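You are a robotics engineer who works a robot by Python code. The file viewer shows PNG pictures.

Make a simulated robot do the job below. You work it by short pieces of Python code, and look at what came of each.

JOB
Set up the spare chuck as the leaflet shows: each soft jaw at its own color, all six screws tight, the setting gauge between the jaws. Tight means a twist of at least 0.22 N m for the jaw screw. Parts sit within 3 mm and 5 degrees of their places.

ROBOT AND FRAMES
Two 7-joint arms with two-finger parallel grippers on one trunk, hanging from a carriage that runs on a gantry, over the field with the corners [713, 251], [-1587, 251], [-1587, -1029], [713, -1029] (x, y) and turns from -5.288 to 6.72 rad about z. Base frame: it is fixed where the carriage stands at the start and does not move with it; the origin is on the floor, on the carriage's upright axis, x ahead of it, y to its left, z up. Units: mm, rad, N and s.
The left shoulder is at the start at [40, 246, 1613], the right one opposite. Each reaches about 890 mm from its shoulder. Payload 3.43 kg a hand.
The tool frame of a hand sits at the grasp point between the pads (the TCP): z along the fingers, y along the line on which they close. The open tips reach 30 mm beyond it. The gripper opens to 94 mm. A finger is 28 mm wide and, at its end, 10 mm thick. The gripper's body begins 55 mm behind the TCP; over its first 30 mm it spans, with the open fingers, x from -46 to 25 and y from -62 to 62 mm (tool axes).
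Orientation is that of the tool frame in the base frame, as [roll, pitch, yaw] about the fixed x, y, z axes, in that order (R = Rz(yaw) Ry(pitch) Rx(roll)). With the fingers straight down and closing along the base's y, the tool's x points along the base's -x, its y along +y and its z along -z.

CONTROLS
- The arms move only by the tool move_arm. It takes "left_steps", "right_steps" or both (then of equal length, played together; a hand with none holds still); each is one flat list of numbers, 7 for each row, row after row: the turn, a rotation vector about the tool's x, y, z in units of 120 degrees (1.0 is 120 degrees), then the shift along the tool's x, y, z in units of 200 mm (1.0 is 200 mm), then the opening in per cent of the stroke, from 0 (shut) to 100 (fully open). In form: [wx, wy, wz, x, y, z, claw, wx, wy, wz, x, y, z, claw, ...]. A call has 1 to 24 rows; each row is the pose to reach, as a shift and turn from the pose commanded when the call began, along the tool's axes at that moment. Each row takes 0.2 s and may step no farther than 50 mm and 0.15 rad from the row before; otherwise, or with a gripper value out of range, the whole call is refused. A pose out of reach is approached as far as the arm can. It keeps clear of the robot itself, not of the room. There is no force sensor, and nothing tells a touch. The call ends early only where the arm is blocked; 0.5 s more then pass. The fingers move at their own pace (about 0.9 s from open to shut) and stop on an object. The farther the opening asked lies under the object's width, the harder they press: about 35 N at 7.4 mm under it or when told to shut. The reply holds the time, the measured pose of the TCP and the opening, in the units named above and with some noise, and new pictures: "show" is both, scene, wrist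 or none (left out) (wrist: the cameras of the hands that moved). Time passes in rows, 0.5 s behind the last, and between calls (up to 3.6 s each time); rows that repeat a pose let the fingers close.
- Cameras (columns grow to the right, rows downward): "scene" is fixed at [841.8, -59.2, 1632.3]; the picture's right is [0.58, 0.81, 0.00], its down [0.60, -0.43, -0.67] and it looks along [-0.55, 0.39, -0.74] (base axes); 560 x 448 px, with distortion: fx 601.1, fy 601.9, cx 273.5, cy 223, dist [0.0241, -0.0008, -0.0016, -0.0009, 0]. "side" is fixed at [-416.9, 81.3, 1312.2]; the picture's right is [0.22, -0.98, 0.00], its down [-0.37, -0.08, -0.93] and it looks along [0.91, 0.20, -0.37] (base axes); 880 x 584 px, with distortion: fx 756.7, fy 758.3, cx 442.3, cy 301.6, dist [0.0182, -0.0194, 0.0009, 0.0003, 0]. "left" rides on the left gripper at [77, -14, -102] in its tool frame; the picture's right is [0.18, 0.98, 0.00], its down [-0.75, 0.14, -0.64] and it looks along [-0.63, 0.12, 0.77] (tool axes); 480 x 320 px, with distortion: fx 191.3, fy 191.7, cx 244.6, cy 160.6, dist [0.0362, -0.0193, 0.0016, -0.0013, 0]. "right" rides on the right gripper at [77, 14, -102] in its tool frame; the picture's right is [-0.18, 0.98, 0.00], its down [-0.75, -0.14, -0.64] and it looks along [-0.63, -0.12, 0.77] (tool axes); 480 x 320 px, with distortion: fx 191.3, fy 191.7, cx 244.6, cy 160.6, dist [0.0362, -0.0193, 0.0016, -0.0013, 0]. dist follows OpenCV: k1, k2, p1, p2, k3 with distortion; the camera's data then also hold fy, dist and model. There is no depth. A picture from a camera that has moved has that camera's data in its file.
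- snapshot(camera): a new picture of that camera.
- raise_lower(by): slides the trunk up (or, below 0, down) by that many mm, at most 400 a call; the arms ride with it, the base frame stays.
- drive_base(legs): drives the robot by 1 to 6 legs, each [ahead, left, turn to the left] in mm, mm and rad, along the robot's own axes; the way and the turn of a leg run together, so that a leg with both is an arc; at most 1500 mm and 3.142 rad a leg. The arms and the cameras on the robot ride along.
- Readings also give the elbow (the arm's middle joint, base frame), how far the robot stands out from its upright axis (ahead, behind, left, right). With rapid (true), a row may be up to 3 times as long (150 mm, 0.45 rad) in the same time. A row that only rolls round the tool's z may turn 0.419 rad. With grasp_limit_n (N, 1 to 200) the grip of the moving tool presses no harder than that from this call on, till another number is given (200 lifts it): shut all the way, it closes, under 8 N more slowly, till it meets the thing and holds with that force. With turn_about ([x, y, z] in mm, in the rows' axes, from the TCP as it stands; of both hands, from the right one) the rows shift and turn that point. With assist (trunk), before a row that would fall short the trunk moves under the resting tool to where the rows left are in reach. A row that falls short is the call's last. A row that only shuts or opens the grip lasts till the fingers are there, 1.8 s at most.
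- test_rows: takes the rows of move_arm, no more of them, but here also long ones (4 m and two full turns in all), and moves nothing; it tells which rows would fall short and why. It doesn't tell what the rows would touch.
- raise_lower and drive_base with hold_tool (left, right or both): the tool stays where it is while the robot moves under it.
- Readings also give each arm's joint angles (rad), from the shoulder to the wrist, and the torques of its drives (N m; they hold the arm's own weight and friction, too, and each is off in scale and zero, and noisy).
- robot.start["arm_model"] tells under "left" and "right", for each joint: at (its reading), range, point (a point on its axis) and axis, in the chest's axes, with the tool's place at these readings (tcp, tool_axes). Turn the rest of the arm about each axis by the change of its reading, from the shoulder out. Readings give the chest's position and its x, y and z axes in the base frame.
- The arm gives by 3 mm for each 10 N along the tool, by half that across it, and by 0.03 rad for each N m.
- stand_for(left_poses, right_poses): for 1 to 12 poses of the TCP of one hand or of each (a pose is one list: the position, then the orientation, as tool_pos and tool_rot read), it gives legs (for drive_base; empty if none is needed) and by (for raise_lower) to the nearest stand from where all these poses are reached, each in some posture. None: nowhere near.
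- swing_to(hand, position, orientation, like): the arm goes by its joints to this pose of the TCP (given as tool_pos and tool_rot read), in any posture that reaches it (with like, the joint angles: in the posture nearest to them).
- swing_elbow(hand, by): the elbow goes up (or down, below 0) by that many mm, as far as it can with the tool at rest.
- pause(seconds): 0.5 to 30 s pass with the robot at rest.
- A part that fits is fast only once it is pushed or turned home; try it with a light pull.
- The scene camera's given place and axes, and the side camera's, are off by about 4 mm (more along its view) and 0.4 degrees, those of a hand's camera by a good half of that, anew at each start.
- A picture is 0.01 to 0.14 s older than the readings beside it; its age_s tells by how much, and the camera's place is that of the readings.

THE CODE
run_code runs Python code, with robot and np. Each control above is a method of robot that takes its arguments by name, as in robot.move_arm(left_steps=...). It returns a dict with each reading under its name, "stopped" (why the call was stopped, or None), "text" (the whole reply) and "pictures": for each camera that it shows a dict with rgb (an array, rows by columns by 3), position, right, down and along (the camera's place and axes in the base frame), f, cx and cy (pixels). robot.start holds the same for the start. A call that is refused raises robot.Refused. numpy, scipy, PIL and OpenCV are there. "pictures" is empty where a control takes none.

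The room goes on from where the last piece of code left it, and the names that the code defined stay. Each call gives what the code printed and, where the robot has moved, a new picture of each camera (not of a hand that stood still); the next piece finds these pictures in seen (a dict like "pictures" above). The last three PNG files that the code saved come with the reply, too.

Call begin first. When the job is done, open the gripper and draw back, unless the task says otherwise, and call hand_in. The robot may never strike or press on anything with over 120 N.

Request:
begin()

```text
The code runs in /workdir/runs/start0.
t: 0.0
left_tool_pos: [249.3, 301.0, 1142.8]
left_tool_rot: [-3.141, 0.0, 3.141]
left_gripper_width: 93.7
left_joint angles: [-0.531, -0.005, 0.105, 2.26, 0.29, -1.738, -0.379]
left_joint torques: [0.95, 1.55, 0.37, 8.44, -0.06, 0.06, -0.14]
left_elbow: [-101.2, 250.0, 1302.5]
right_tool_pos: [388.5, 55.9, 1181.9]
right_tool_rot: [3.141, -0.001, -3.141]
right_gripper_width: 93.7
right_joint angles: [0.197, -0.127, -0.756, 1.651, 0.141, -1.885, 0.628]
right_joint torques: [10.18, -8.89, 0.17, 8.42, -0.04, -0.08, 0.01]
right_elbow: [128.0, -181.3, 1289.8]
trunk travel left (down, up): [-766.0, 15.0]
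robot x, y, heading: [-1.3, 0.9, 0.001]
stands out: [442.0, 170.0, 364.0, 310.0]
chest position: [1.0, 0.2, 1613.1]
chest axes: [[1.0, 0.0, 0.0], [0.0, 1.0, 0.0], [0.0, 0.0, 1.0]]
at 0 s; pictures: scene, right, left, side
```

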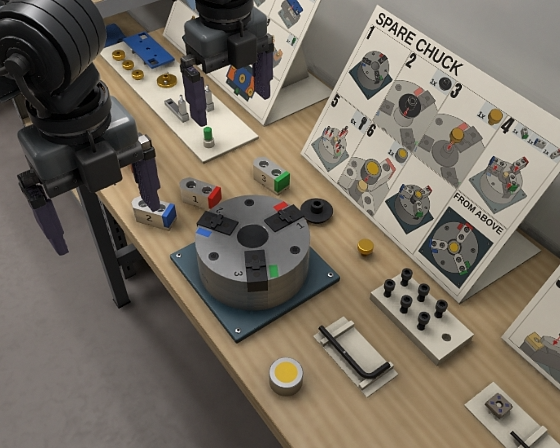

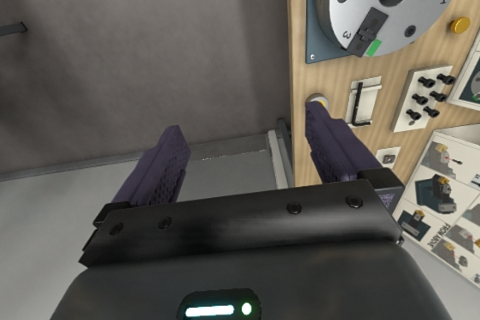

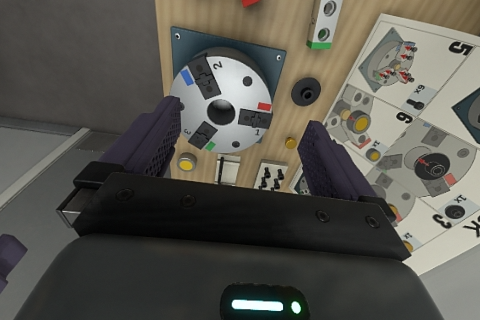

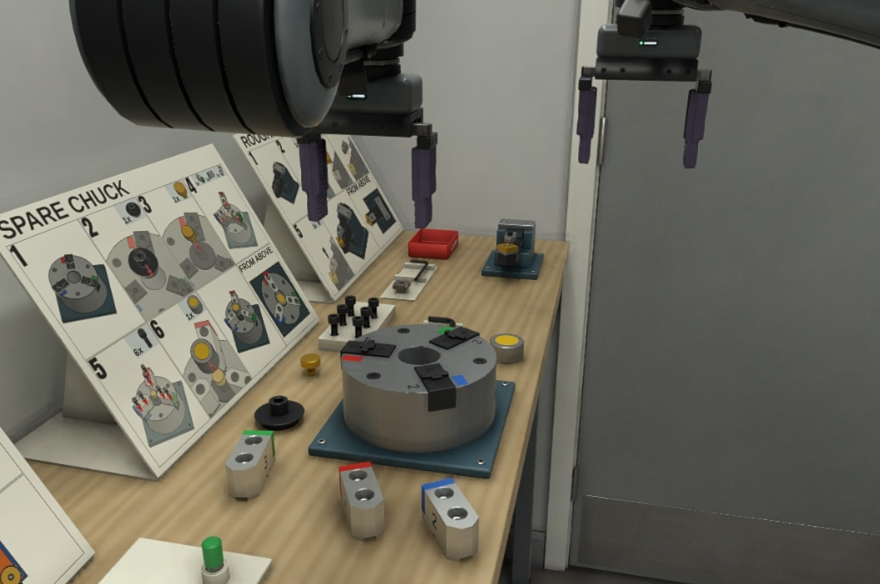

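```python
from PIL import Image
import cv2, json
print(robot.start.keys())
for k,v in robot.start['pictures'].items():
    print(k,{a:(b if a!='rgb' else b.shape) for a,b in v.items()})
print(robot.start['arm_model'])
P=robot.start['pictures']
def crop(img,box,s,name):
    im=Image.fromarray(img).crop(box); im=im.resize((int(im.width*s),int(im.height*s)),Image.LANCZOS); im.save(name)
crop(P['scene']['rgb'],(290,0,560,310),4,'a.png')
crop(P['side']['rgb'],(0,130,340,490),3.5,'b.png')
```

```text
dict_keys(['stopped', 'text', 't', 'left_tool_pos', 'left_tool_rot', 'left_gripper_width', 'left_joint angles', 'left_joint torques', 'left_elbow', 'right_tool_pos', 'right_tool_rot', 'right_gripper_width', 'right_joint angles', 'right_joint torques', 'right_elbow', 'trunk travel left (down, up)', 'robot x, y, heading', 'stands out', 'chest position', 'chest axes', 'pictures', 'arm_model'])
scene {'position': array([ 841.8,  -59.2, 1632.3]), 'right': array([0.5822, 0.8131, 0.    ]), 'down': array([ 0.6019, -0.431 , -0.6723]), 'along': array([-0.5466,  0.3914, -0.7403]), 'f': 601.1, 'cx': 273.5, 'cy': 223.0, 'fy': 601.9, 'dist': array([ 0.0241, -0.0008, -0.0016, -0.0009,  0.    ]), 'model': 'radial', 'age_s': 0.055, 'rgb': (448, 560, 3)}
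right {'position': array([ 310.6,   72.1, 1284.7]), 'right': array([1.840e-01, 9.829e-01, 6.000e-04]), 'down': array([ 0.753 , -0.1413,  0.6426]), 'along': array([ 0.6317, -0.1178, -0.7662]), 'f': 191.3, 'cx': 244.6, 'cy': 160.6, 'fy': 191.7, 'dist': array([ 0.0362, -0.0193,  0.0016, -0.0013,  0.    ]), 'model': 'radial', 'age_s': 0.017, 'rgb': (320, 480, 3)}
left {'position': array([ 173.4,  287.1, 1243.9]), 'right': array([-1.831e-01,  9.831e-01, -2.000e-04]), 'down': array([0.7537, 0.1405, 0.6421]), 'along': array([ 0.6313,  0.1174, -0.7666]), 'f': 191.3, 'cx': 244.6, 'cy': 160.6, 'fy': 191.7, 'dist': array([ 0.0362, -0.0193,  0.0016, -0.0013,  0.    ]), 'model': 'radial', 'age_s': 0.027, 'rgb': (320, 480, 3)}
side {'position': array([-416.9,   81.3, 1312.2]), 'right': array([ 0.2151, -0.9766,  0.    ]), 'down': array([-0.3659, -0.0806, -0.9272]), 'along': array([ 0.9055,  0.1994, -0.3747]), 'f': 756.7, 'cx': 442.3, 'cy': 301.6, 'fy': 758.3, 'dist': array([ 0.0182, -0.0194,  0.0009,  0.0003,  0.    ]), 'model': 'radial', 'age_s': 0.042, 'rgb': (584, 880, 3)}
{'left': {'at': [-0.53006, -0.00593, 0.1042, 2.25968, 0.28972, -1.73835, -0.37891], 'range': [[-1.15192, 2.96706], [-0.40143, 2.56563], [-2.56563, 2.56563], [0.03491, 2.51327], [-1.46608, 1.46608], [-2.00713, 2.00713], [-3.00197, 3.00197]], 'point': [[40.0, 173.2, 0.0], [40.0, 246.2, 0.0], [-11.4, 245.6, -87.7], [-104.5, 247.5, -308.0], [178.8, 273.2, -293.6], [250.4, 301.7, -280.6], [250.4, 301.7, -335.6]], 'axis': [[0.0, -1.0, 0.0], [0.8628, 0.0, -0.5056], [0.5056, 0.0059, 0.8627], [0.0927, -0.9946, -0.0476], [-0.155, -0.0616, 0.986], [0.3698, -0.9291, 0.0], [-0.0001, 0.0, 1.0]], 'slides': [False, False, False, False, False, False, False], 'tcp': [250.4, 301.7, -470.6], 'tool_axes': [[-1.0, 0.0001, -0.0001], [0.0001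, 1.0, 0.0], [0.0001, 0.0, -1.0]]}, 'right': {'at': [0.19775, -0.12811, -0.7552, 1.65056, 0.14137, -1.88461, 0.62849], 'range': [[-1.15192, 2.96706], [-0.40143, 2.56563], [-2.56563, 2.56563], [0.03491, 2.51327], [-1.46608, 1.46608], [-2.00713, 2.00713], [-3.00197, 3.00197]], 'point': [[40.0, -173.2, 0.0], [40.0, -246.2, 0.0], [59.8, -233.2, -98.8], [127.8, -181.6, -322.3], [327.8, 13.0, -265.5], [387.9, 56.7, -241.4], [387.9, 56.7, -296.4]], 'axis': [[0.0, -1.0, 0.0], [-0.9805, 0.0, -0.1965], [0.1949, 0.1278, -0.9725], [0.6904, -0.7221, 0.0435], [0.2497, 0.1815, -0.9511], [0.5879, -0.809, 0.0], [0.0, 0.0, -1.0]], 'slides': [False, False, False, False, False, False, False], 'tcp': [387.9, 56.7, -431.4], 'tool_axes': [[-1.0, 0.0001, 0.0], [0.0001, 1.0, 0.0], [0.0, 0.0, -1.0]]}}
at 0 s; pictures: a.png, b.png
```

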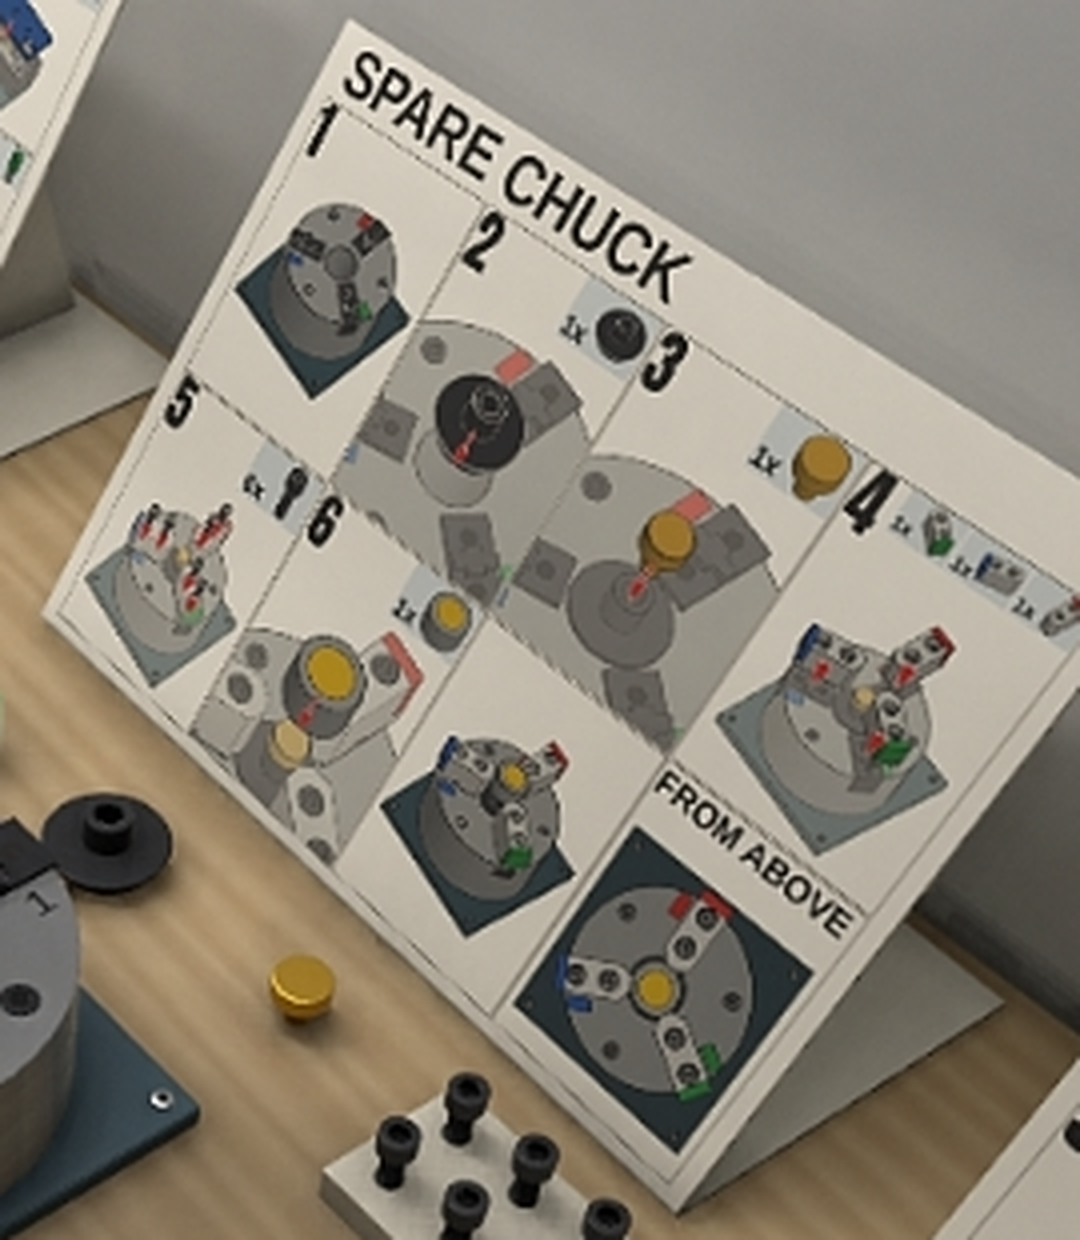

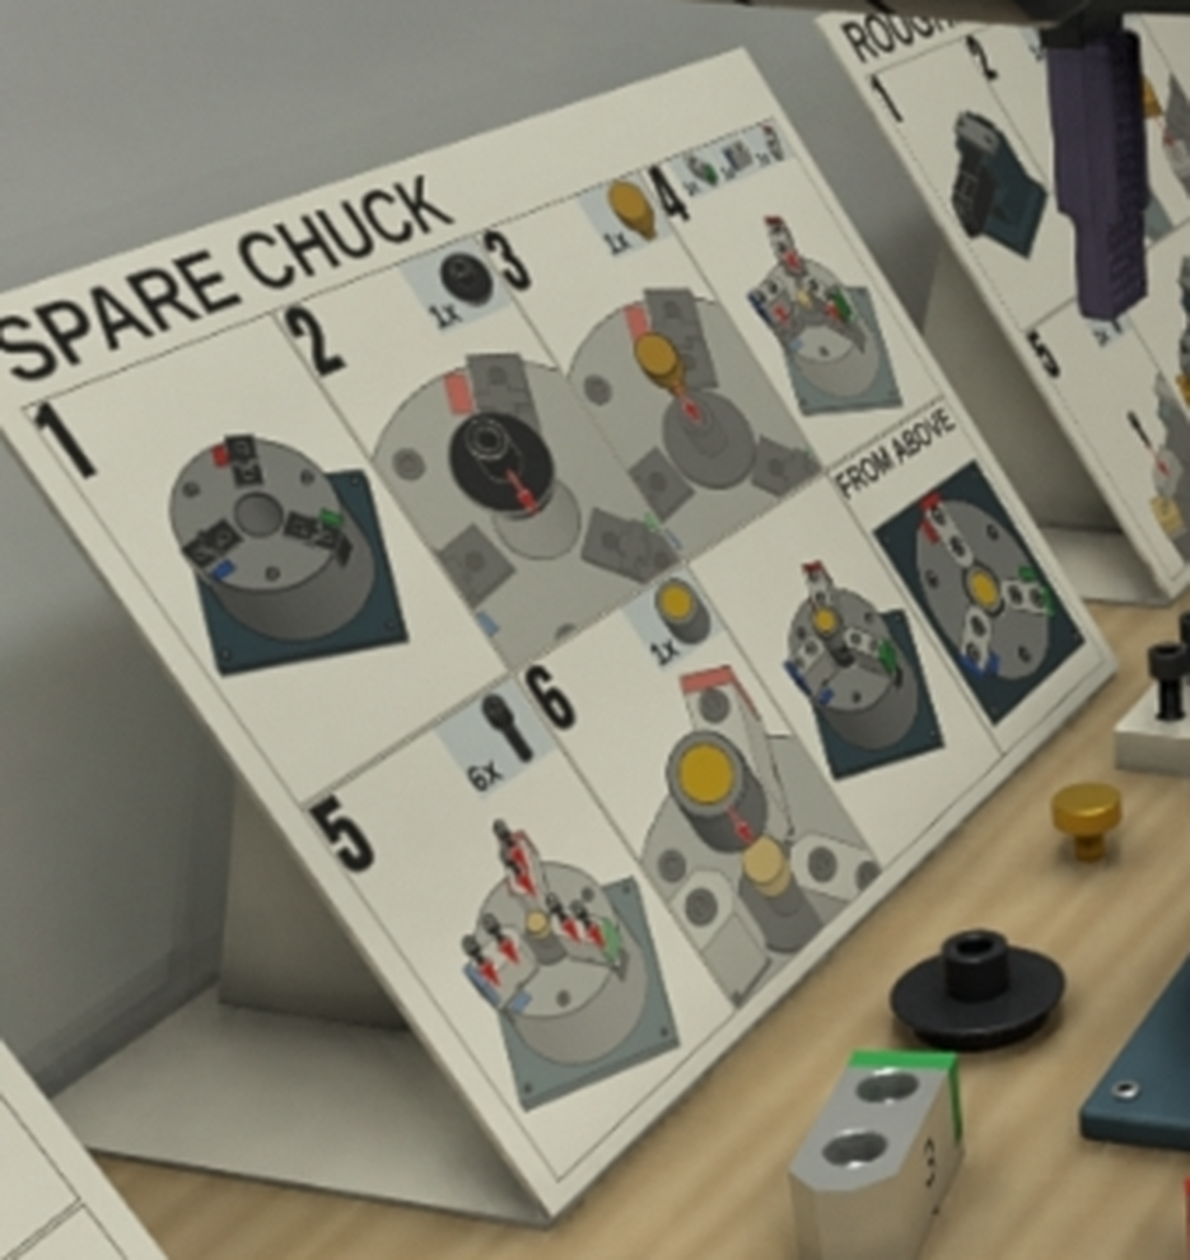

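```python
import time
from scipy.spatial.transform import Rotation as Rot
from scipy.optimize import least_squares
np.set_printoptions(precision=2,suppress=True,linewidth=150)
def camRK(c):
    R=np.array([c['right'],c['down'],c['along']],float)
    U,S,Vt=np.linalg.svd(R); R=U@Vt
    K=np.array([[c['f'],0,c['cx']],[0,c['fy'],c['cy']],[0,0,1]])
    return R,K
def proj(c,X):
    R,K=camRK(c); X=np.atleast_2d(np.array(X,float))
    Xc=(X-c['position'])@R.T
    uv,_=cv2.projectPoints(Xc,np.zeros(3),np.zeros(3),K,np.array(c['dist'],float))
    return uv.reshape(-1,2)
def ray(c,uv):
    R,K=camRK(c)
    p=cv2.undistortPointsIter(np.array(uv,float).reshape(-1,1,2),K,np.array(c['dist'],float),None,None,(3,50,1e-9)).reshape(-1,2)
    d=np.c_[p,np.ones(len(p))]@R
    return d/np.linalg.norm(d,axis=1)[:,None]
def onz(c,uv,z):
    d=ray(c,uv); t=(z-c['position'][2])/d[:,2]
    r=c['position']+d*t[:,None]
    return r[0] if np.ndim(uv)==1 else r
def tri(*obs):
    A=np.zeros((3,3));b=np.zeros(3)
    for c,uv in obs:
        d=ray(c,uv)[0];M=np.eye(3)-np.outer(d,d);A+=M;b+=M@c['position']
    X=np.linalg.solve(A,b)
    return X,[np.round(proj(c,X)[0]-uv,1) for c,uv in obs]
from PIL import ImageDraw
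def zoom(c,box,s,name,grid=10,pts=None,gain=1.0,gamma=1.0):
    img=c['rgb'] if isinstance(c,dict) else c
    if gain!=1 or gamma!=1: img=np.clip(255*(img/255.*gain)**gamma,0,255).astype(np.uint8)
    im=Image.fromarray(img).crop(box); im=im.resize((int(im.width*s),int(im.height*s)),Image.BICUBIC)
    d=ImageDraw.Draw(im)
    if grid:
        for x in range((box[0]//grid+1)*grid,box[2],grid):
            X=(x-box[0]+.5)*s; d.line([X,0,X,8],fill=(255,255,0)); d.text((X+2,8),str(x),fill=(255,255,0))
        for y in range((box[1]//grid+1)*grid,box[3],grid):
            Y=(y-box[1]+.5)*s; d.line([0,Y,8,Y],fill=(255,255,0)); d.text((10,Y-5),str(y),fill=(255,255,0))
    if pts is not None:
        for u,v in pts:
            X=(u-box[0]+.5)*s;Y=(v-box[1]+.5)*s
            d.ellipse([X-1.5,Y-1.5,X+1.5,Y+1.5],fill=(255,0,255))
    if name: im.save(name)
    return im
zoom(P['scene'],(120,140,480,410),4,'a.png',20)
zoom(P['side'],(210,280,550,570),4,'b.png',20)
```

```text
at 0 s; pictures: a.png, b.png
```

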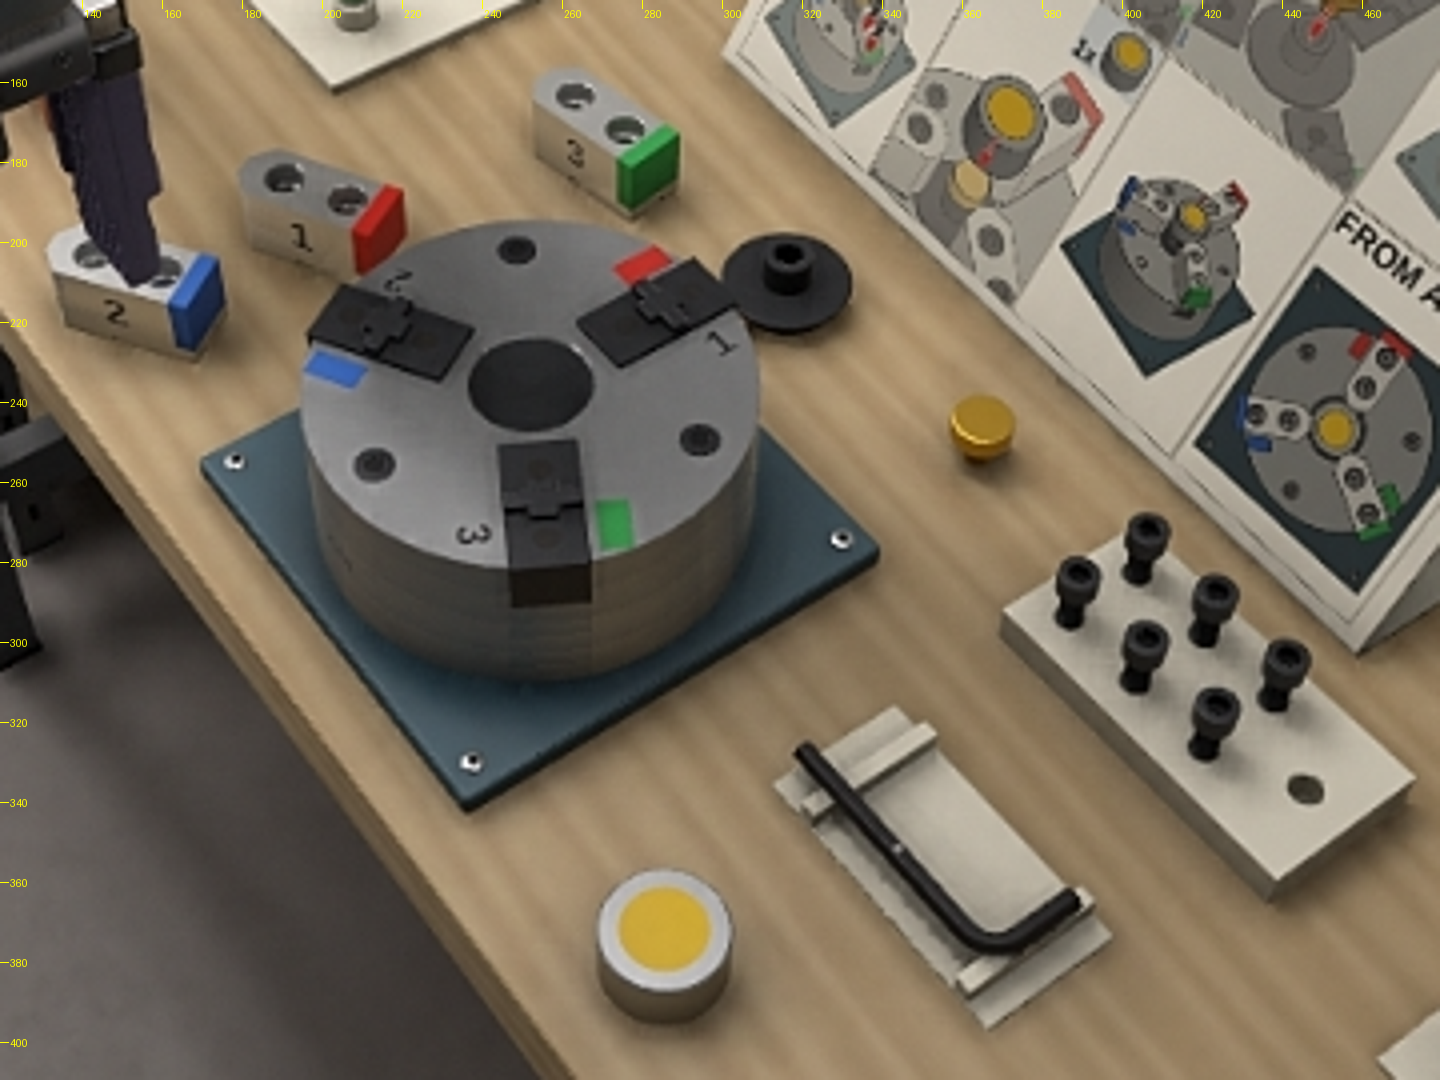

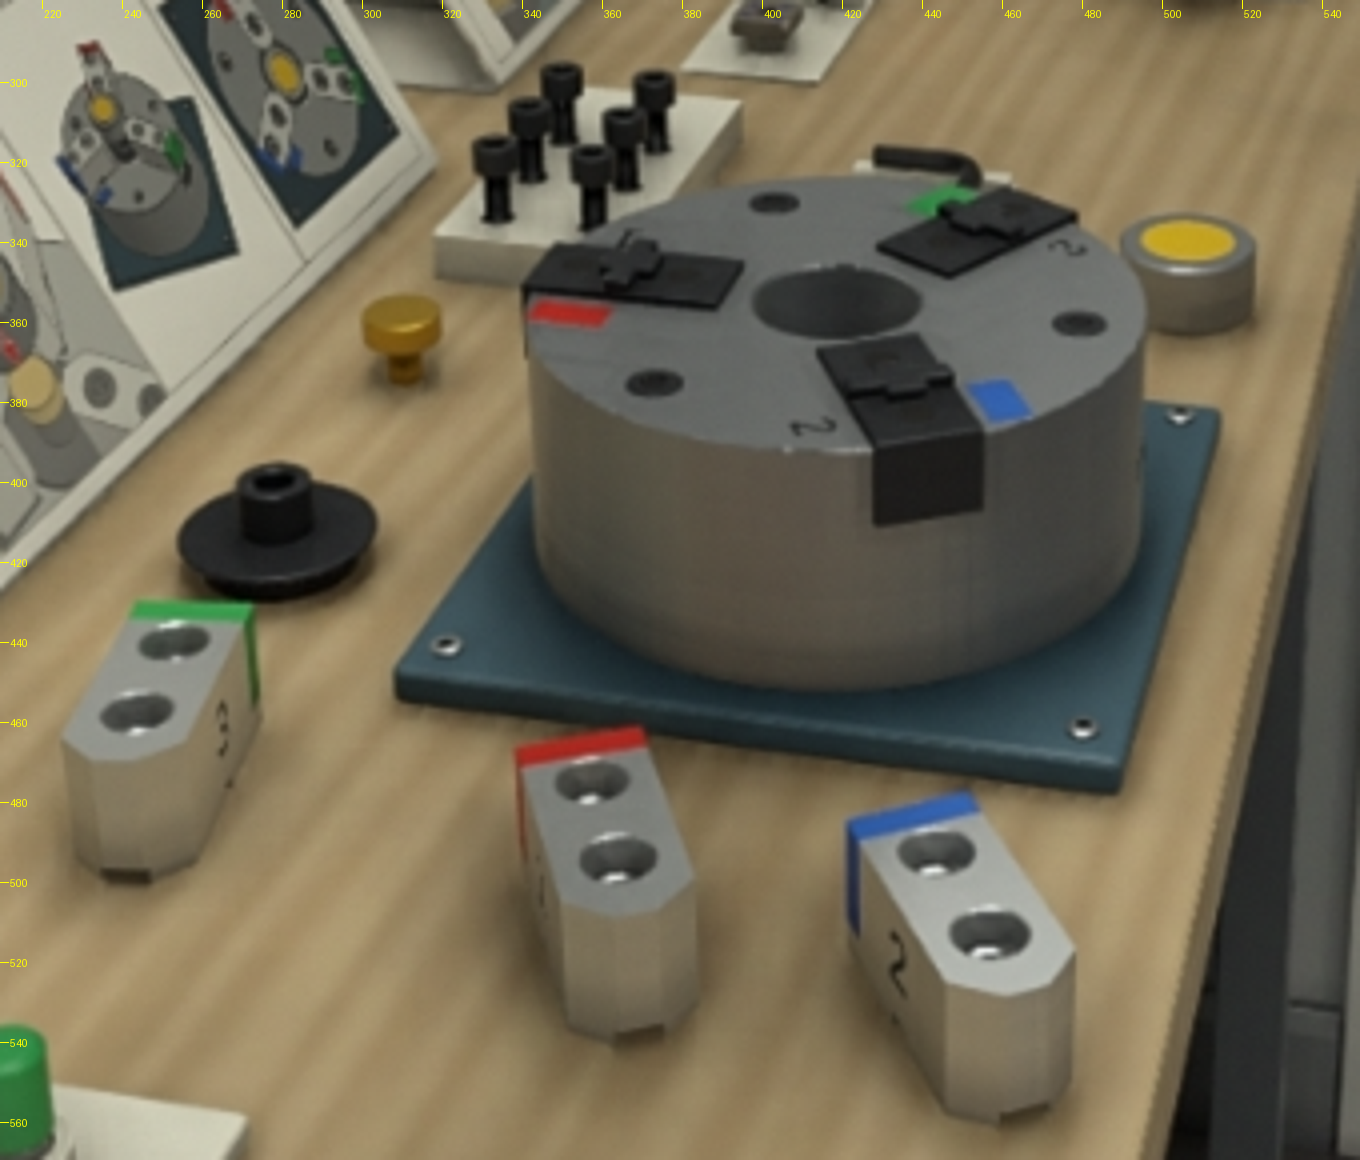

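```python
def A(x,y): return (120+x/4-.5,140+y/4-.5)
def B(x,y): return (210+x/4-.5,280+y/4-.5)
pts={'bore':(A(531,384),B(837,301)),
'b1':(A(516,249),B(654,383)),'b2':(A(374,464),B(1079,323)),'b3':(A(699,439),B(774,203)),
'pl_sw':(A(234,461),B(1083,727)),'pl_se':(A(471,762),B(1180,415)),
'cover':(A(788,252),B(274,479)),'stop':(A(982,420),B(402,314)),'gauge':(A(664,929),B(1188,241)),
'g_out':(A(624,130),B(174,641)),'g_in':(A(575,96),B(137,712)),
'r_out':(A(347,201),B(592,780)),'r_in':(A(284,179),B(618,858)),
'b_out':(A(161,272),B(936,852)),'b_in':(A(93,253),B(989,934)),
's1':(A(1147,528),B(494,147)),'s2':(A(1077,572),B(592,155)),'s3':(A(1214,590),B(529,107)),'s4':(A(1145,636),B(623,116)),'s5':(A(1286,656),B(562,72)),'s6':(A(1215,705),B(654,80)),
'keytip':(A(1076,900),B(876,155)),
'red':(A(642,265),B(570,314)),'blue':(A(335,369),B(998,401)),'green':(A(615,524),B(940,200)),
'kr':(A(661,305),B(630,258)),'kb':(A(388,324),B(914,376)),'kg':(A(544,503),B(975,212))}
T0={}
for k,(a,b) in pts.items():
    X,e=tri((P['scene'],a),(P['side'],b));T0[k]=X;print(k,X,e)
```

```text
bore [328.65 270.34 935.69] [array([ 1.2, -1.2]), array([2. , 1.1])]
b1 [266.68 305.04 937.48] [array([ 1.1, -1.1]), array([2. , 1.2])]
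b2 [328.05 200.55 936.57] [array([ 1.6, -1.3]), array([2.5, 1.1])]
b3 [388.73 305.5  936.35] [array([ 1., -1.]), array([1.5, 0.9])]
pl_sw [240.39 182.03 864.95] [array([ 2. , -1.4]), array([3.7, 1.4])]
pl_se [416.92 182.17 863.53] [array([ 1.9, -1.5]), array([2.7, 1. ])]
cover [290.56 429.16 880.84] [array([ 0.6, -0.8]), array([1.3, 0.9])]
stop [409.02 437.57 875.54] [array([ 0.7, -0.8]), array([1.1, 0.7])]
gauge [519.12 195.06 875.75] [array([ 1.5, -1.2]), array([1.9, 0.7])]
g_out [192.7  411.98 889.17] [array([ 0.9, -1.1]), array([2. , 1.3])]
g_in [161.18 406.86 889.17] [array([ 0.8, -1. ]), array([2. , 1.3])]
r_out [158.37 287.51 888.59] [array([ 1.4, -1.3]), array([3.2, 1.7])]
r_in [130.52 271.97 888.8 ] [array([ 1.4, -1.3]), array([3.4, 1.7])]
b_out [149.16 201.07 888.25] [array([ 1.9, -1.4]), array([4. , 1.7])]
b_in [122.45 182.95 888.5 ] [array([ 2.1, -1.4]), array([4.6, 1.9])]
s1 [499.36 438.38 896.9 ] [array([ 0.5, -0.5]), array([0.6, 0.5])]
s2 [499.22 402.25 897.12] [array([ 0.6, -0.7]), array([0.8, 0.5])]
s3 [535.51 438.12 897.35] [array([ 0.5, -0.6]), array([0.7, 0.5])]
s4 [535.5  402.67 896.97] [array([ 0.6, -0.7]), array([0.8, 0.5])]
s5 [572.1  438.36 896.74] [array([ 0.5, -0.6]), array([0.6, 0.4])]
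s6 [572.04 402.41 896.47] [array([ 0.7, -0.8]), array([0.8, 0.6])]
keytip [590.81 322.8  865.95] [array([ 0.8, -0.8]), array([1. , 0.5])]
red [302.96 341.18 936.65] [array([ 0.9, -1. ]), array([1.6, 1. ])]
blue [278.68 213.5  936.22] [array([ 1.6, -1.3]), array([2.8, 1.3])]
green [402.8  256.89 935.83] [array([ 1.2, -1.1]), array([1.8, 0.9])]
kr [329.28 331.53 942.51] [array([ 1. , -1.1]), array([1.8, 1.1])]
kb [276.55 237.58 942.87] [array([ 0.6, -0.5]), array([1. , 0.5])]
kg [383.01 240.56 941.47] [array([ 2. , -1.8]), array([3. , 1.5])]
at 0 s; pictures: none, as the robot has not moved
```

```python
t0=time.time()
r=robot.snapshot(camera='left'); print(r.keys()); print(r['text']); print(time.time()-t0)
L=[]
for i in range(12):
    r=robot.pause(seconds=0.5)
    L.append(np.r_[r['left_tool_pos'],(Rot.from_euler('xyz',r['left_tool_rot'])*Rot.from_euler('xyz',[np.pi,0,np.pi]).inv()).as_rotvec()*1000,r['left_gripper_width'],r['left_joint torques'],r['t']])
L=np.array(L);print(L);print(L.mean(0),L.std(0)); print(time.time()-t0)
print(r['left_tool_pos'],r['left_tool_rot'],r['left_joint angles'])
```

```text
dict_keys(['stopped', 'text', 'taken', 'pictures'])
taken
0.7309322357177734
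[[ 249.3   300.9  1142.9    -0.59    0.     -0.59   93.7     0.85    1.62    0.42    8.42    0.      0.05   -0.14    0.5 ]
 [ 249.3   301.   1142.8    -0.59    0.     -0.59   93.7     0.88    1.57    0.39    8.44   -0.05    0.06   -0.14    1.  ]
 [ 249.3   301.   1142.8    -0.59    0.     -0.59   93.7     0.95    1.57    0.41    8.44   -0.05    0.05   -0.14    1.5 ]
 [ 249.3   301.   1142.8    -0.59    0.     -0.59   93.7     0.93    1.56    0.38    8.39   -0.05    0.08   -0.14    2.  ]
 [ 249.3   301.   1142.8    -0.59    0.     -0.59   93.7     0.87    1.55    0.4     8.45   -0.05    0.05   -0.13    2.5 ]
 [ 249.3   301.   1142.8    -0.59    0.     -0.59   93.7     1.01    1.59    0.38    8.42   -0.05    0.05   -0.14    3.1 ]
 [ 249.3   301.   1142.8    -0.59    0.     -0.59   93.7     0.91    1.47    0.41    8.48   -0.04    0.06   -0.14    3.6 ]
 [ 249.3   301.   1142.8    -0.59    0.     -0.59   93.7     0.98    1.6     0.37    8.41   -0.05    0.07   -0.14    4.1 ]
 [ 249.3   301.   1142.8    -0.59    0.     -0.59   93.7     0.93    1.59    0.37    8.45   -0.04    0.06   -0.13    4.6 ]
 [ 249.3   301.   1142.8    -0.59    0.     -0.59   93.7     0.9     1.55    0.37    8.46   -0.05    0.08   -0.14    5.1 ]
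 [ 249.3   301.   1142.8    -0.59    0.     -0.59   93.7     0.95    1.49    0.37    8.46   -0.04    0.06   -0.13    5.6 ]
 [ 249.3   301.   1142.8    -0.59    0.     -0.59   93.7     0.92    1.55    0.37    8.41   -0.05    0.05   -0.14    6.1 ]]
[ 249.3   300.99 1142.81   -0.59    0.     -0.59   93.7     0.92    1.56    0.39    8.44   -0.04    0.06   -0.14    3.31] [0.   0.03 0.03 0.   0.   0.   0.   0.04 0.04 0.02 0.02 0.01 0.01 0.   1.77]
3.6575369834899902
[249.3, 301.0, 1142.8] [-3.141, 0.0, 3.141] [-0.531, -0.005, 0.105, 2.26, 0.29, -1.738, -0.379]
at 6 s; pictures: scene, side
```

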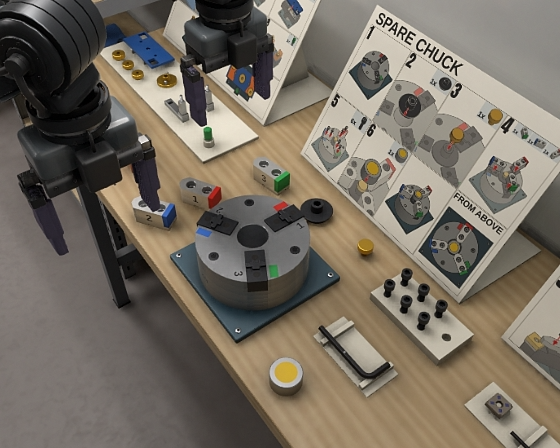

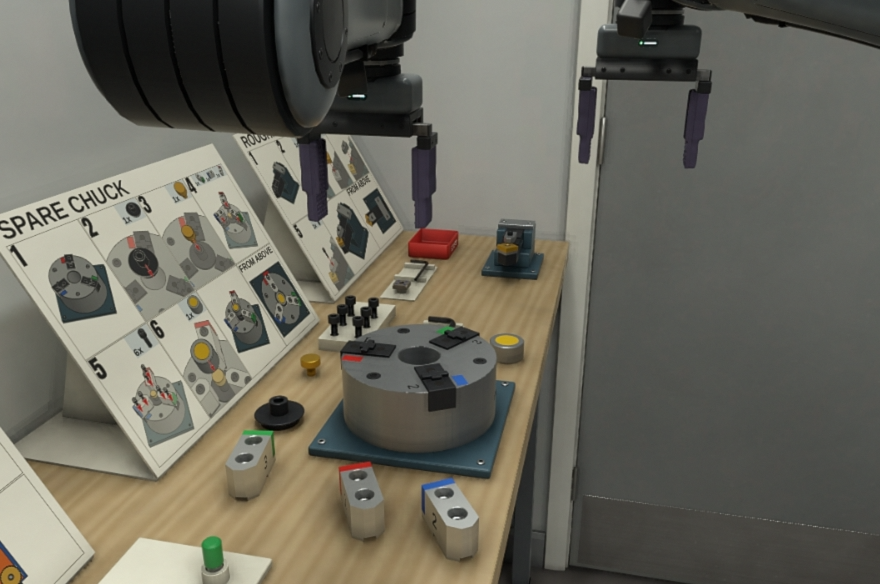

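```python
from scipy.spatial.transform import Slerp
RD=np.diag([-1.,1,-1])
def Rz(a): return Rot.from_euler('z',a,degrees=True).as_matrix()
def Rx(a): return Rot.from_euler('x',a,degrees=True).as_matrix()
def Ry(a): return Rot.from_euler('y',a,degrees=True).as_matrix()
def down(a): return Rz(a)@RD
S={'r':r}
def meas(h,r=None):
    r=r or S['r']
    return np.array(r[h+'_tool_pos'],float),Rot.from_euler('xyz',r[h+'_tool_rot']).as_matrix()
cmd={h:[meas(h)[0],RD.copy(),100.] for h in('left','right')}
LOG=[]
def rowsfor(h,poses):
    p0,R0,_=cmd[h];out=[]
    for p,R,g in poses:
        out+=list(Rot.from_matrix(R0.T@R).as_rotvec()/(2*np.pi/3))+list(R0.T@(np.array(p)-p0)/200)+[float(g)]
    return [float(x) for x in out]
def play(h,poses,**kw):
    for i in range(0,len(poses),24):
        ch=poses[i:i+24]
        r=robot.move_arm(**{h+'_steps':rowsfor(h,ch)},**kw)
        S['r']=r;LOG.append(r['text'])
        cmd[h]=[np.array(ch[-1][0],float),ch[-1][1].copy(),ch[-1][2]]
        p,R=meas(h)
        if r['stopped'] or np.linalg.norm(p-cmd[h][0])>12:
            print('STOPPED',r['stopped'],r['text']); raise RuntimeError('stopped')
    return r
def interp(p0,R0,p1,R1,g,v=30,w=0.12,ease=True):
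    p0=np.array(p0,float);p1=np.array(p1,float)
    rv=Rot.from_matrix(R0.T@R1).as_rotvec()
    k=1.5 if ease else 1
    n=int(max(1,np.ceil(k*np.linalg.norm(p1-p0)/v-1e-6),np.ceil(k*np.linalg.norm(rv)/w-1e-6)))
    out=[]
    for i in range(1,n+1):
        s=i/n
        if ease: s=s*s*(3-2*s)
        out.append((p0+(p1-p0)*s,R0@Rot.from_rotvec(rv*s).as_matrix(),g))
    return out
def move(h,p=None,R=None,g=None,v=35,w=0.14,hold=0,**kw):
    p0,R0,g0=cmd[h]
    p=p0 if p is None else p;R=R0 if R is None else R;g=g0 if g is None else g
    ps=interp(p0,R0,p,R,g,v,w); ps+= [ps[-1]]*hold
    return play(h,ps,**kw)
def rel(h,d,**kw): return move(h,cmd[h][0]+np.array(d,float),**kw)
def yawof(R): 
    M=R@RD.T; return np.degrees(np.arctan2(M[1,0]-M[0,1],M[0,0]+M[1,1]))
def st(h):
    p,R=meas(h);r=S['r']
    e=Rot.from_matrix(R@cmd[h][1].T).as_rotvec()*1000
    print(h,'p',p,'d',p-cmd[h][0],'erot(mrad)',np.round(e,1),'yaw %.1f'%yawof(R),'w',r[h+'_gripper_width'],'q',r[h+'_joint angles'],'tq',r[h+'_joint torques'])
VIEWS=[]
def snap(cam,n=1,keep=None):
    cs=[robot.snapshot(camera=cam)['pictures'][cam] for i in range(n)]
    c=dict(cs[-1])
    if n>1: c['rgb']=np.mean([x['rgb'].astype(float) for x in cs],0).round().astype(np.uint8)
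    c['cam']=cam
    if cam in('left','right'): c['tp'],c['tR']=meas(cam); c['w']=S['r'][cam+'_gripper_width']
    if keep: c['name']=keep;VIEWS.append(c)
    return c
move('left',[329,270,1060],down(0),hold=1);st('left')
c=snap('left',2,'c0');print({k:v for k,v in c.items() if k!='rgb'})
zoom(c,(0,0,480,320),3,'a.png',20)
```

```text
left p [ 329.9  272.  1058.6] d [ 0.9  2.  -1.4] erot(mrad) [-0.6  2.  -0.6] yaw -0.0 w 93.7 q [-0.291, -0.003, 0.012, 1.862, 0.279, -1.573, -0.291] tq [4.52, 0.34, 0.22, 8.69, -0.11, 0.15, -0.19]
{'position': array([ 253.1,  256.5, 1160.2]), 'right': array([-0.18,  0.98,  0.  ]), 'down': array([0.76, 0.14, 0.64]), 'along': array([ 0.63,  0.12, -0.77]), 'f': 191.3, 'cx': 244.6, 'cy': 160.6, 'fy': 191.7, 'dist': array([ 0.04, -0.02,  0.  , -0.  ,  0.  ]), 'model': 'radial', 'age_s': 0.025, 'cam': 'left', 'tp': array([ 329.9,  272. , 1058.6]), 'tR': array([[-1.,  0., -0.],
       [ 0.,  1., -0.],
       [ 0., -0., -1.]]), 'w': 93.7, 'name': 'c0'}
at 8 s; pictures: scene, left, side, a.png
```

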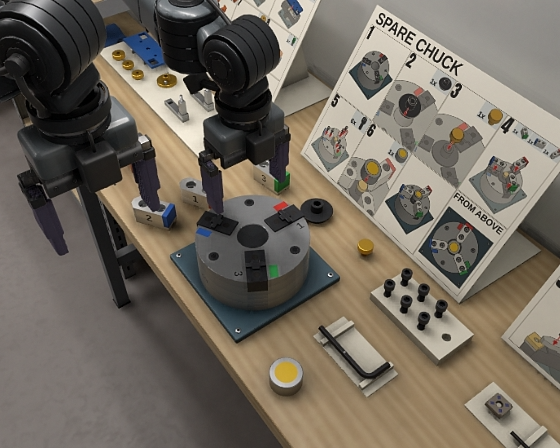

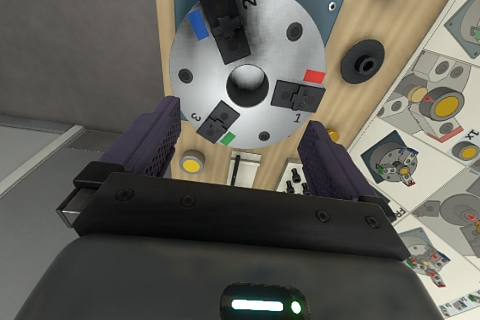

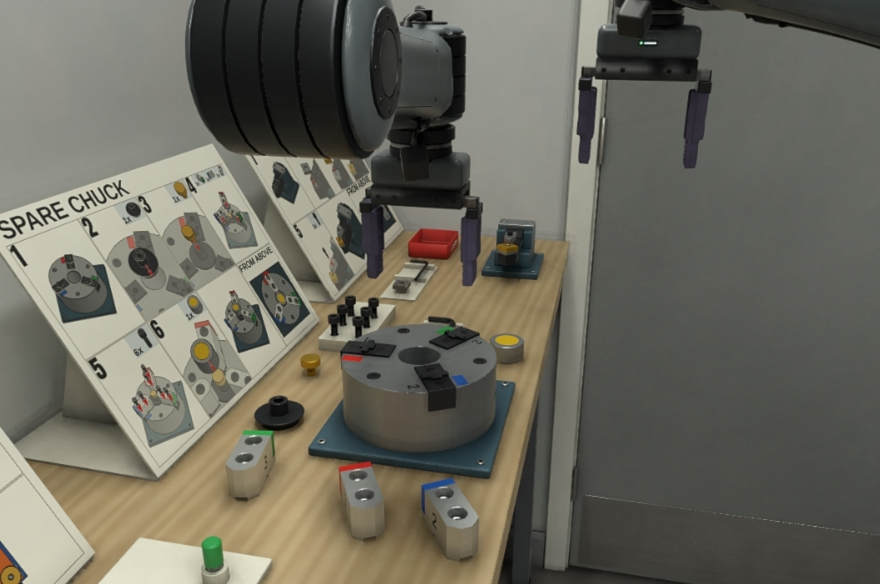

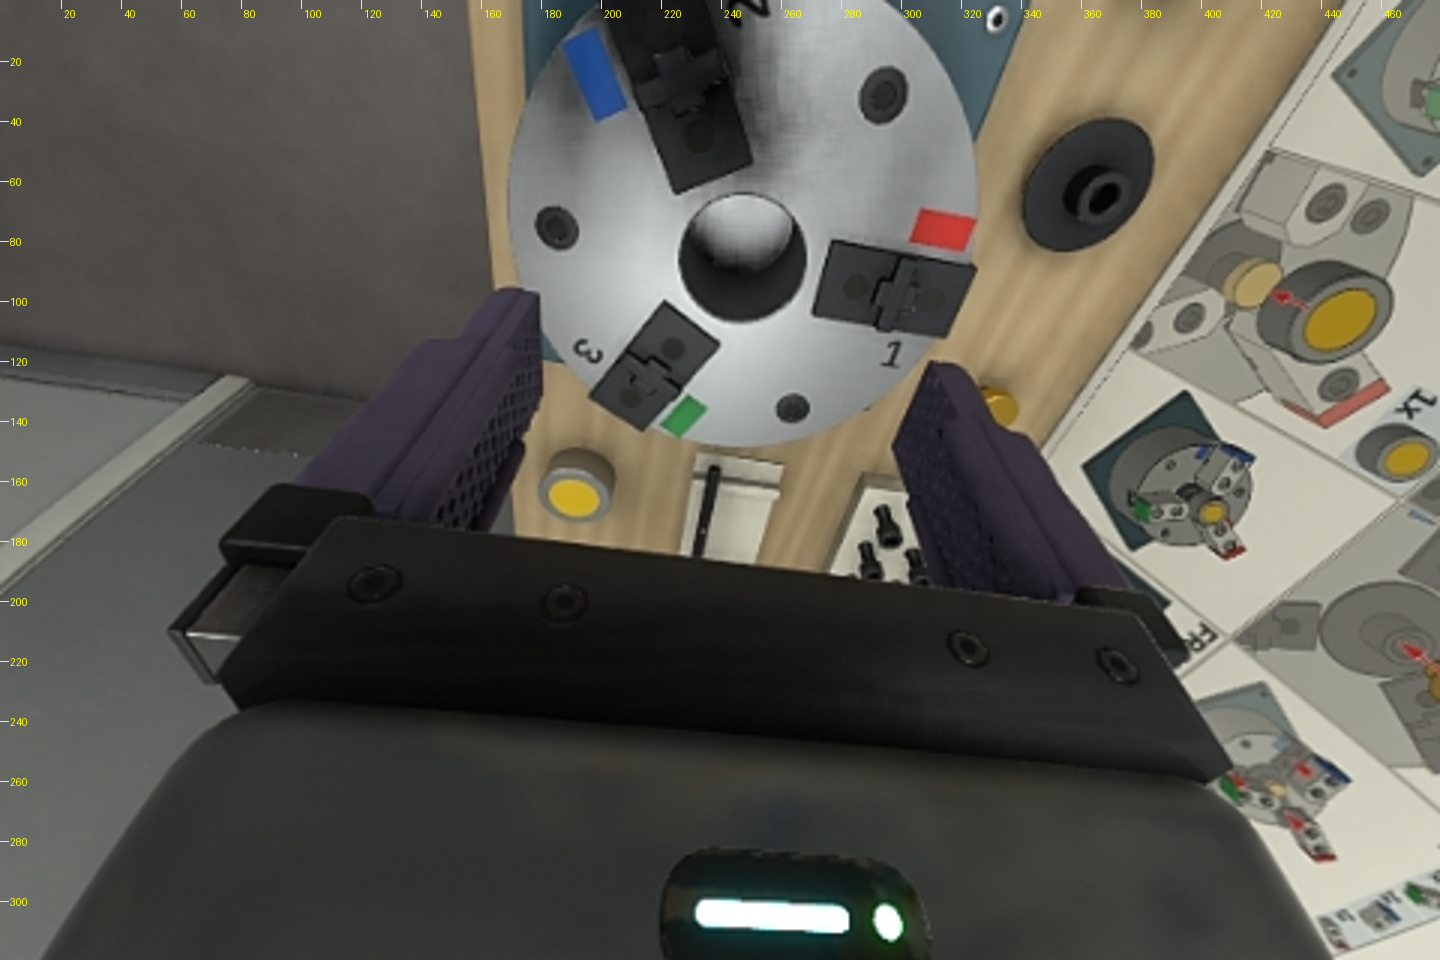

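```python
def turn(h,a,p=None,w=0.3,v=35,g=None,hold=0,tilt=None,**kw):
    # yaw to a (deg, unwrapped), tool straight down
    p0,R0,g0=cmd[h]; a0=YAW[h]; p=p0 if p is None else np.array(p,float); g=g0 if g is None else g
    moving=np.linalg.norm(p-p0)>1e-6
    ww=min(w,0.14) if moving else w
    n=int(max(1,np.ceil(1.5*abs(np.radians(a-a0))/ww),np.ceil(1.5*np.linalg.norm(p-p0)/v)))
    ps=[]
    for i in range(1,n+1):
        s=i/n;s=s*s*(3-2*s); ps.append((p0+(p-p0)*s,Rz((a-a0)*s)@R0,g))
    ps+=[ps[-1]]*hold
    # keep every call under half a turn
    chunk=[];ref=R0
    for q in ps:
        if chunk and (len(chunk)==24 or np.linalg.norm(Rot.from_matrix(ref.T@q[1]).as_rotvec())>2.7):
            play(h,chunk,**kw);ref=chunk[-1][1];chunk=[]
        chunk.append(q)
    r=play(h,chunk,**kw);YAW[h]=a
    return r
YAW={'left':0.,'right':0.}
ims=[]
for i,(a,z,off) in enumerate([(0,1005,15),(-60,1005,15),(-120,1005,15),(-120,1070,-10),(-60,1070,-10),(60,1070,-10),(60,1005,15),(120,1005,15),(170,1005,15),(170,1070,-10),(120,1070,-10)]):
    p=np.array([329,270,z])+Rz(a)@np.array([off,0,0])
    turn('left',a,p,hold=2);st('left')
    c=snap('left',2,'c%d'%(i+1));ims.append(c['rgb'][:220])
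def sheet(ims,ncol,name,s=1):
    h,w=ims[0].shape[:2];n=len(ims);nr=(n+ncol-1)//ncol
    M=np.zeros((h*nr,w*ncol,3),np.uint8)
    for i,im in enumerate(ims): M[i//ncol*h:i//ncol*h+im.shape[0],i%ncol*w:i%ncol*w+im.shape[1]]=im
    im=Image.fromarray(M)
    if s!=1: im=im.resize((int(im.width*s),int(im.height*s)),Image.BICUBIC)
    im.save(name)
sheet(ims,3,'a.png')
for c in VIEWS:
    R,K=camRK(c);print(c['tR'].T@(c['position']-c['tp']),np.round(Rot.from_matrix(c['tR'].T@R.T).as_rotvec(),4).tolist())
```

```text
left p [ 345.4  270.8 1002.9] d [ 1.4  0.8 -2.1] erot(mrad) [-0.6  0.  -0.6] yaw -0.0 w 93.7 q [-0.22, -0.051, 0.059, 1.649, 0.248, -1.422, -0.314] tq [5.65, 0.43, -0.68, 8.47, 0.04, 0.14, -0.1]
left p [ 338.3  257.6 1006. ] d [1.8  0.59 1.  ] erot(mrad) [ 0.9  2.4 -1.4] yaw -60.1 w 93.7 q [-0.246, 0.026, 0.058, 1.676, -0.258, -1.429, -0.84] tq [5.73, 0.73, 0.31, 8.14, 0.01, 0.06, -0.13]
left p [ 322.2  256.6 1005.5] d [ 0.7  -0.41  0.5 ] erot(mrad) [-0.9  2.4 -2.2] yaw -120.1 w 93.7 q [-0.244, 0.117, 0.066, 1.67, -0.749, -1.384, -1.393] tq [5.65, 2.07, 1.06, 7.87, 0.04, 0.04, -0.1]
left p [ 335.4  278.8 1070. ] d [1.4  0.14 0.  ] erot(mrad) [-0.9  2.4 -2.2] yaw -120.1 w 93.7 q [-0.188, -0.127, 0.365, 1.831, -0.934, -1.634, -1.546] tq [5.96, 1.3, -1.04, 7.85, 0.05, 0.08, -0.1]
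left p [ 325.   280.1 1070.6] d [1.   1.44 0.6 ] erot(mrad) [-3.5  2.1  3.6] yaw -59.8 w 93.7 q [-0.281, -0.098, 0.255, 1.897, -0.485, -1.609, -0.831] tq [4.5, 1.31, -0.62, 8.55, 0.0, 0.08, -0.11]
left p [ 325.9  263.1 1070.3] d [1.9  1.76 0.3 ] erot(mrad) [ 0.1 -1.9 -3.6] yaw 59.8 w 93.7 q [-0.302, 0.037, -0.073, 1.904, 0.45, -1.6, 0.674] tq [4.52, 0.67, 0.12, 8.47, -0.12, 0.07, -0.17]
left p [ 336.9  283.8 1005.9] d [0.4  0.81 0.9 ] erot(mrad) [-1.7 -0.9 -3.6] yaw 59.8 w 93.7 q [-0.23, -0.08, 0.093, 1.669, 0.377, -1.419, 0.56] tq [5.25, 0.76, -0.84, 8.45, 0.05, 0.14, -0.09]
left p [ 322.3  283.7 1004.7] d [ 0.8   0.71 -0.3 ] erot(mrad) [ 0.4 -2.7  2.2] yaw 120.1 w 93.7 q [-0.187, -0.197, 0.131, 1.648, 0.881, -1.356, 1.059] tq [6.04, -0.64, -1.75, 7.67, 0.03, 0.03, -0.15]
left p [ 315.   274.1 1004.4] d [ 0.77  1.5  -0.6 ] erot(mrad) [ 0.6 -0.1 -0.5] yaw 170.0 w 93.7 q [-0.22, -0.192, 0.094, 1.669, 0.866, -1.353, 1.977] tq [5.24, -1.86, -1.34, 8.06, -0.09, 0.14, -0.19]
left p [ 338.3  270.1 1072.7] d [-0.55  1.84  2.7 ] erot(mrad) [ 0.2 -2.1 -0.5] yaw 170.0 w 93.7 q [-0.176, 0.119, -0.229, 1.808, 1.1, -1.653, 2.114] tq [6.59, 0.81, 0.85, 7.59, -0.14, 0.04, -0.17]
left p [ 335.7  261.5 1070.7] d [1.7  0.16 0.7 ] erot(mrad) [-2.3 -2.  -3.8] yaw 119.8 w 93.7 q [-0.244, 0.068, -0.15, 1.857, 0.737, -1.614, 1.518] tq [5.22, 0.46, 0.43, 8.49, -0.06, 0.15, -0.17]
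[  76.99  -15.61 -101.44] [-0.5805, -0.4808, 1.3261]
[  76.99  -15.61 -101.49] [-0.5797, -0.4795, 1.3254]
[  76.85  -14.66 -101.82] [-0.5797, -0.4798, 1.3261]
[  75.59  -14.2  -100.53] [-0.5785, -0.4814, 1.3258]
[  75.17  -13.72 -101.83] [-0.5803, -0.4786, 1.3253]
[  75.69  -14.84 -100.4 ] [-0.5823, -0.4795, 1.3246]
[ 79.75 -14.25 -99.96] [-0.5801, -0.4817, 1.3254]
[  77.65  -16.03 -100.3 ] [-0.581, -0.483, 1.3259]
[  78.03  -14.01 -101.99] [-0.5785, -0.4802, 1.3273]
[  75.78  -11.43 -100.29] [-0.5819, -0.4802, 1.3271]
[  76.21  -12.99 -100.64] [-0.5806, -0.4827, 1.326]
[  77.42  -13.42 -100.46] [-0.5797, -0.4827, 1.324]
at 34 s; pictures: scene, left, side, a.png
```

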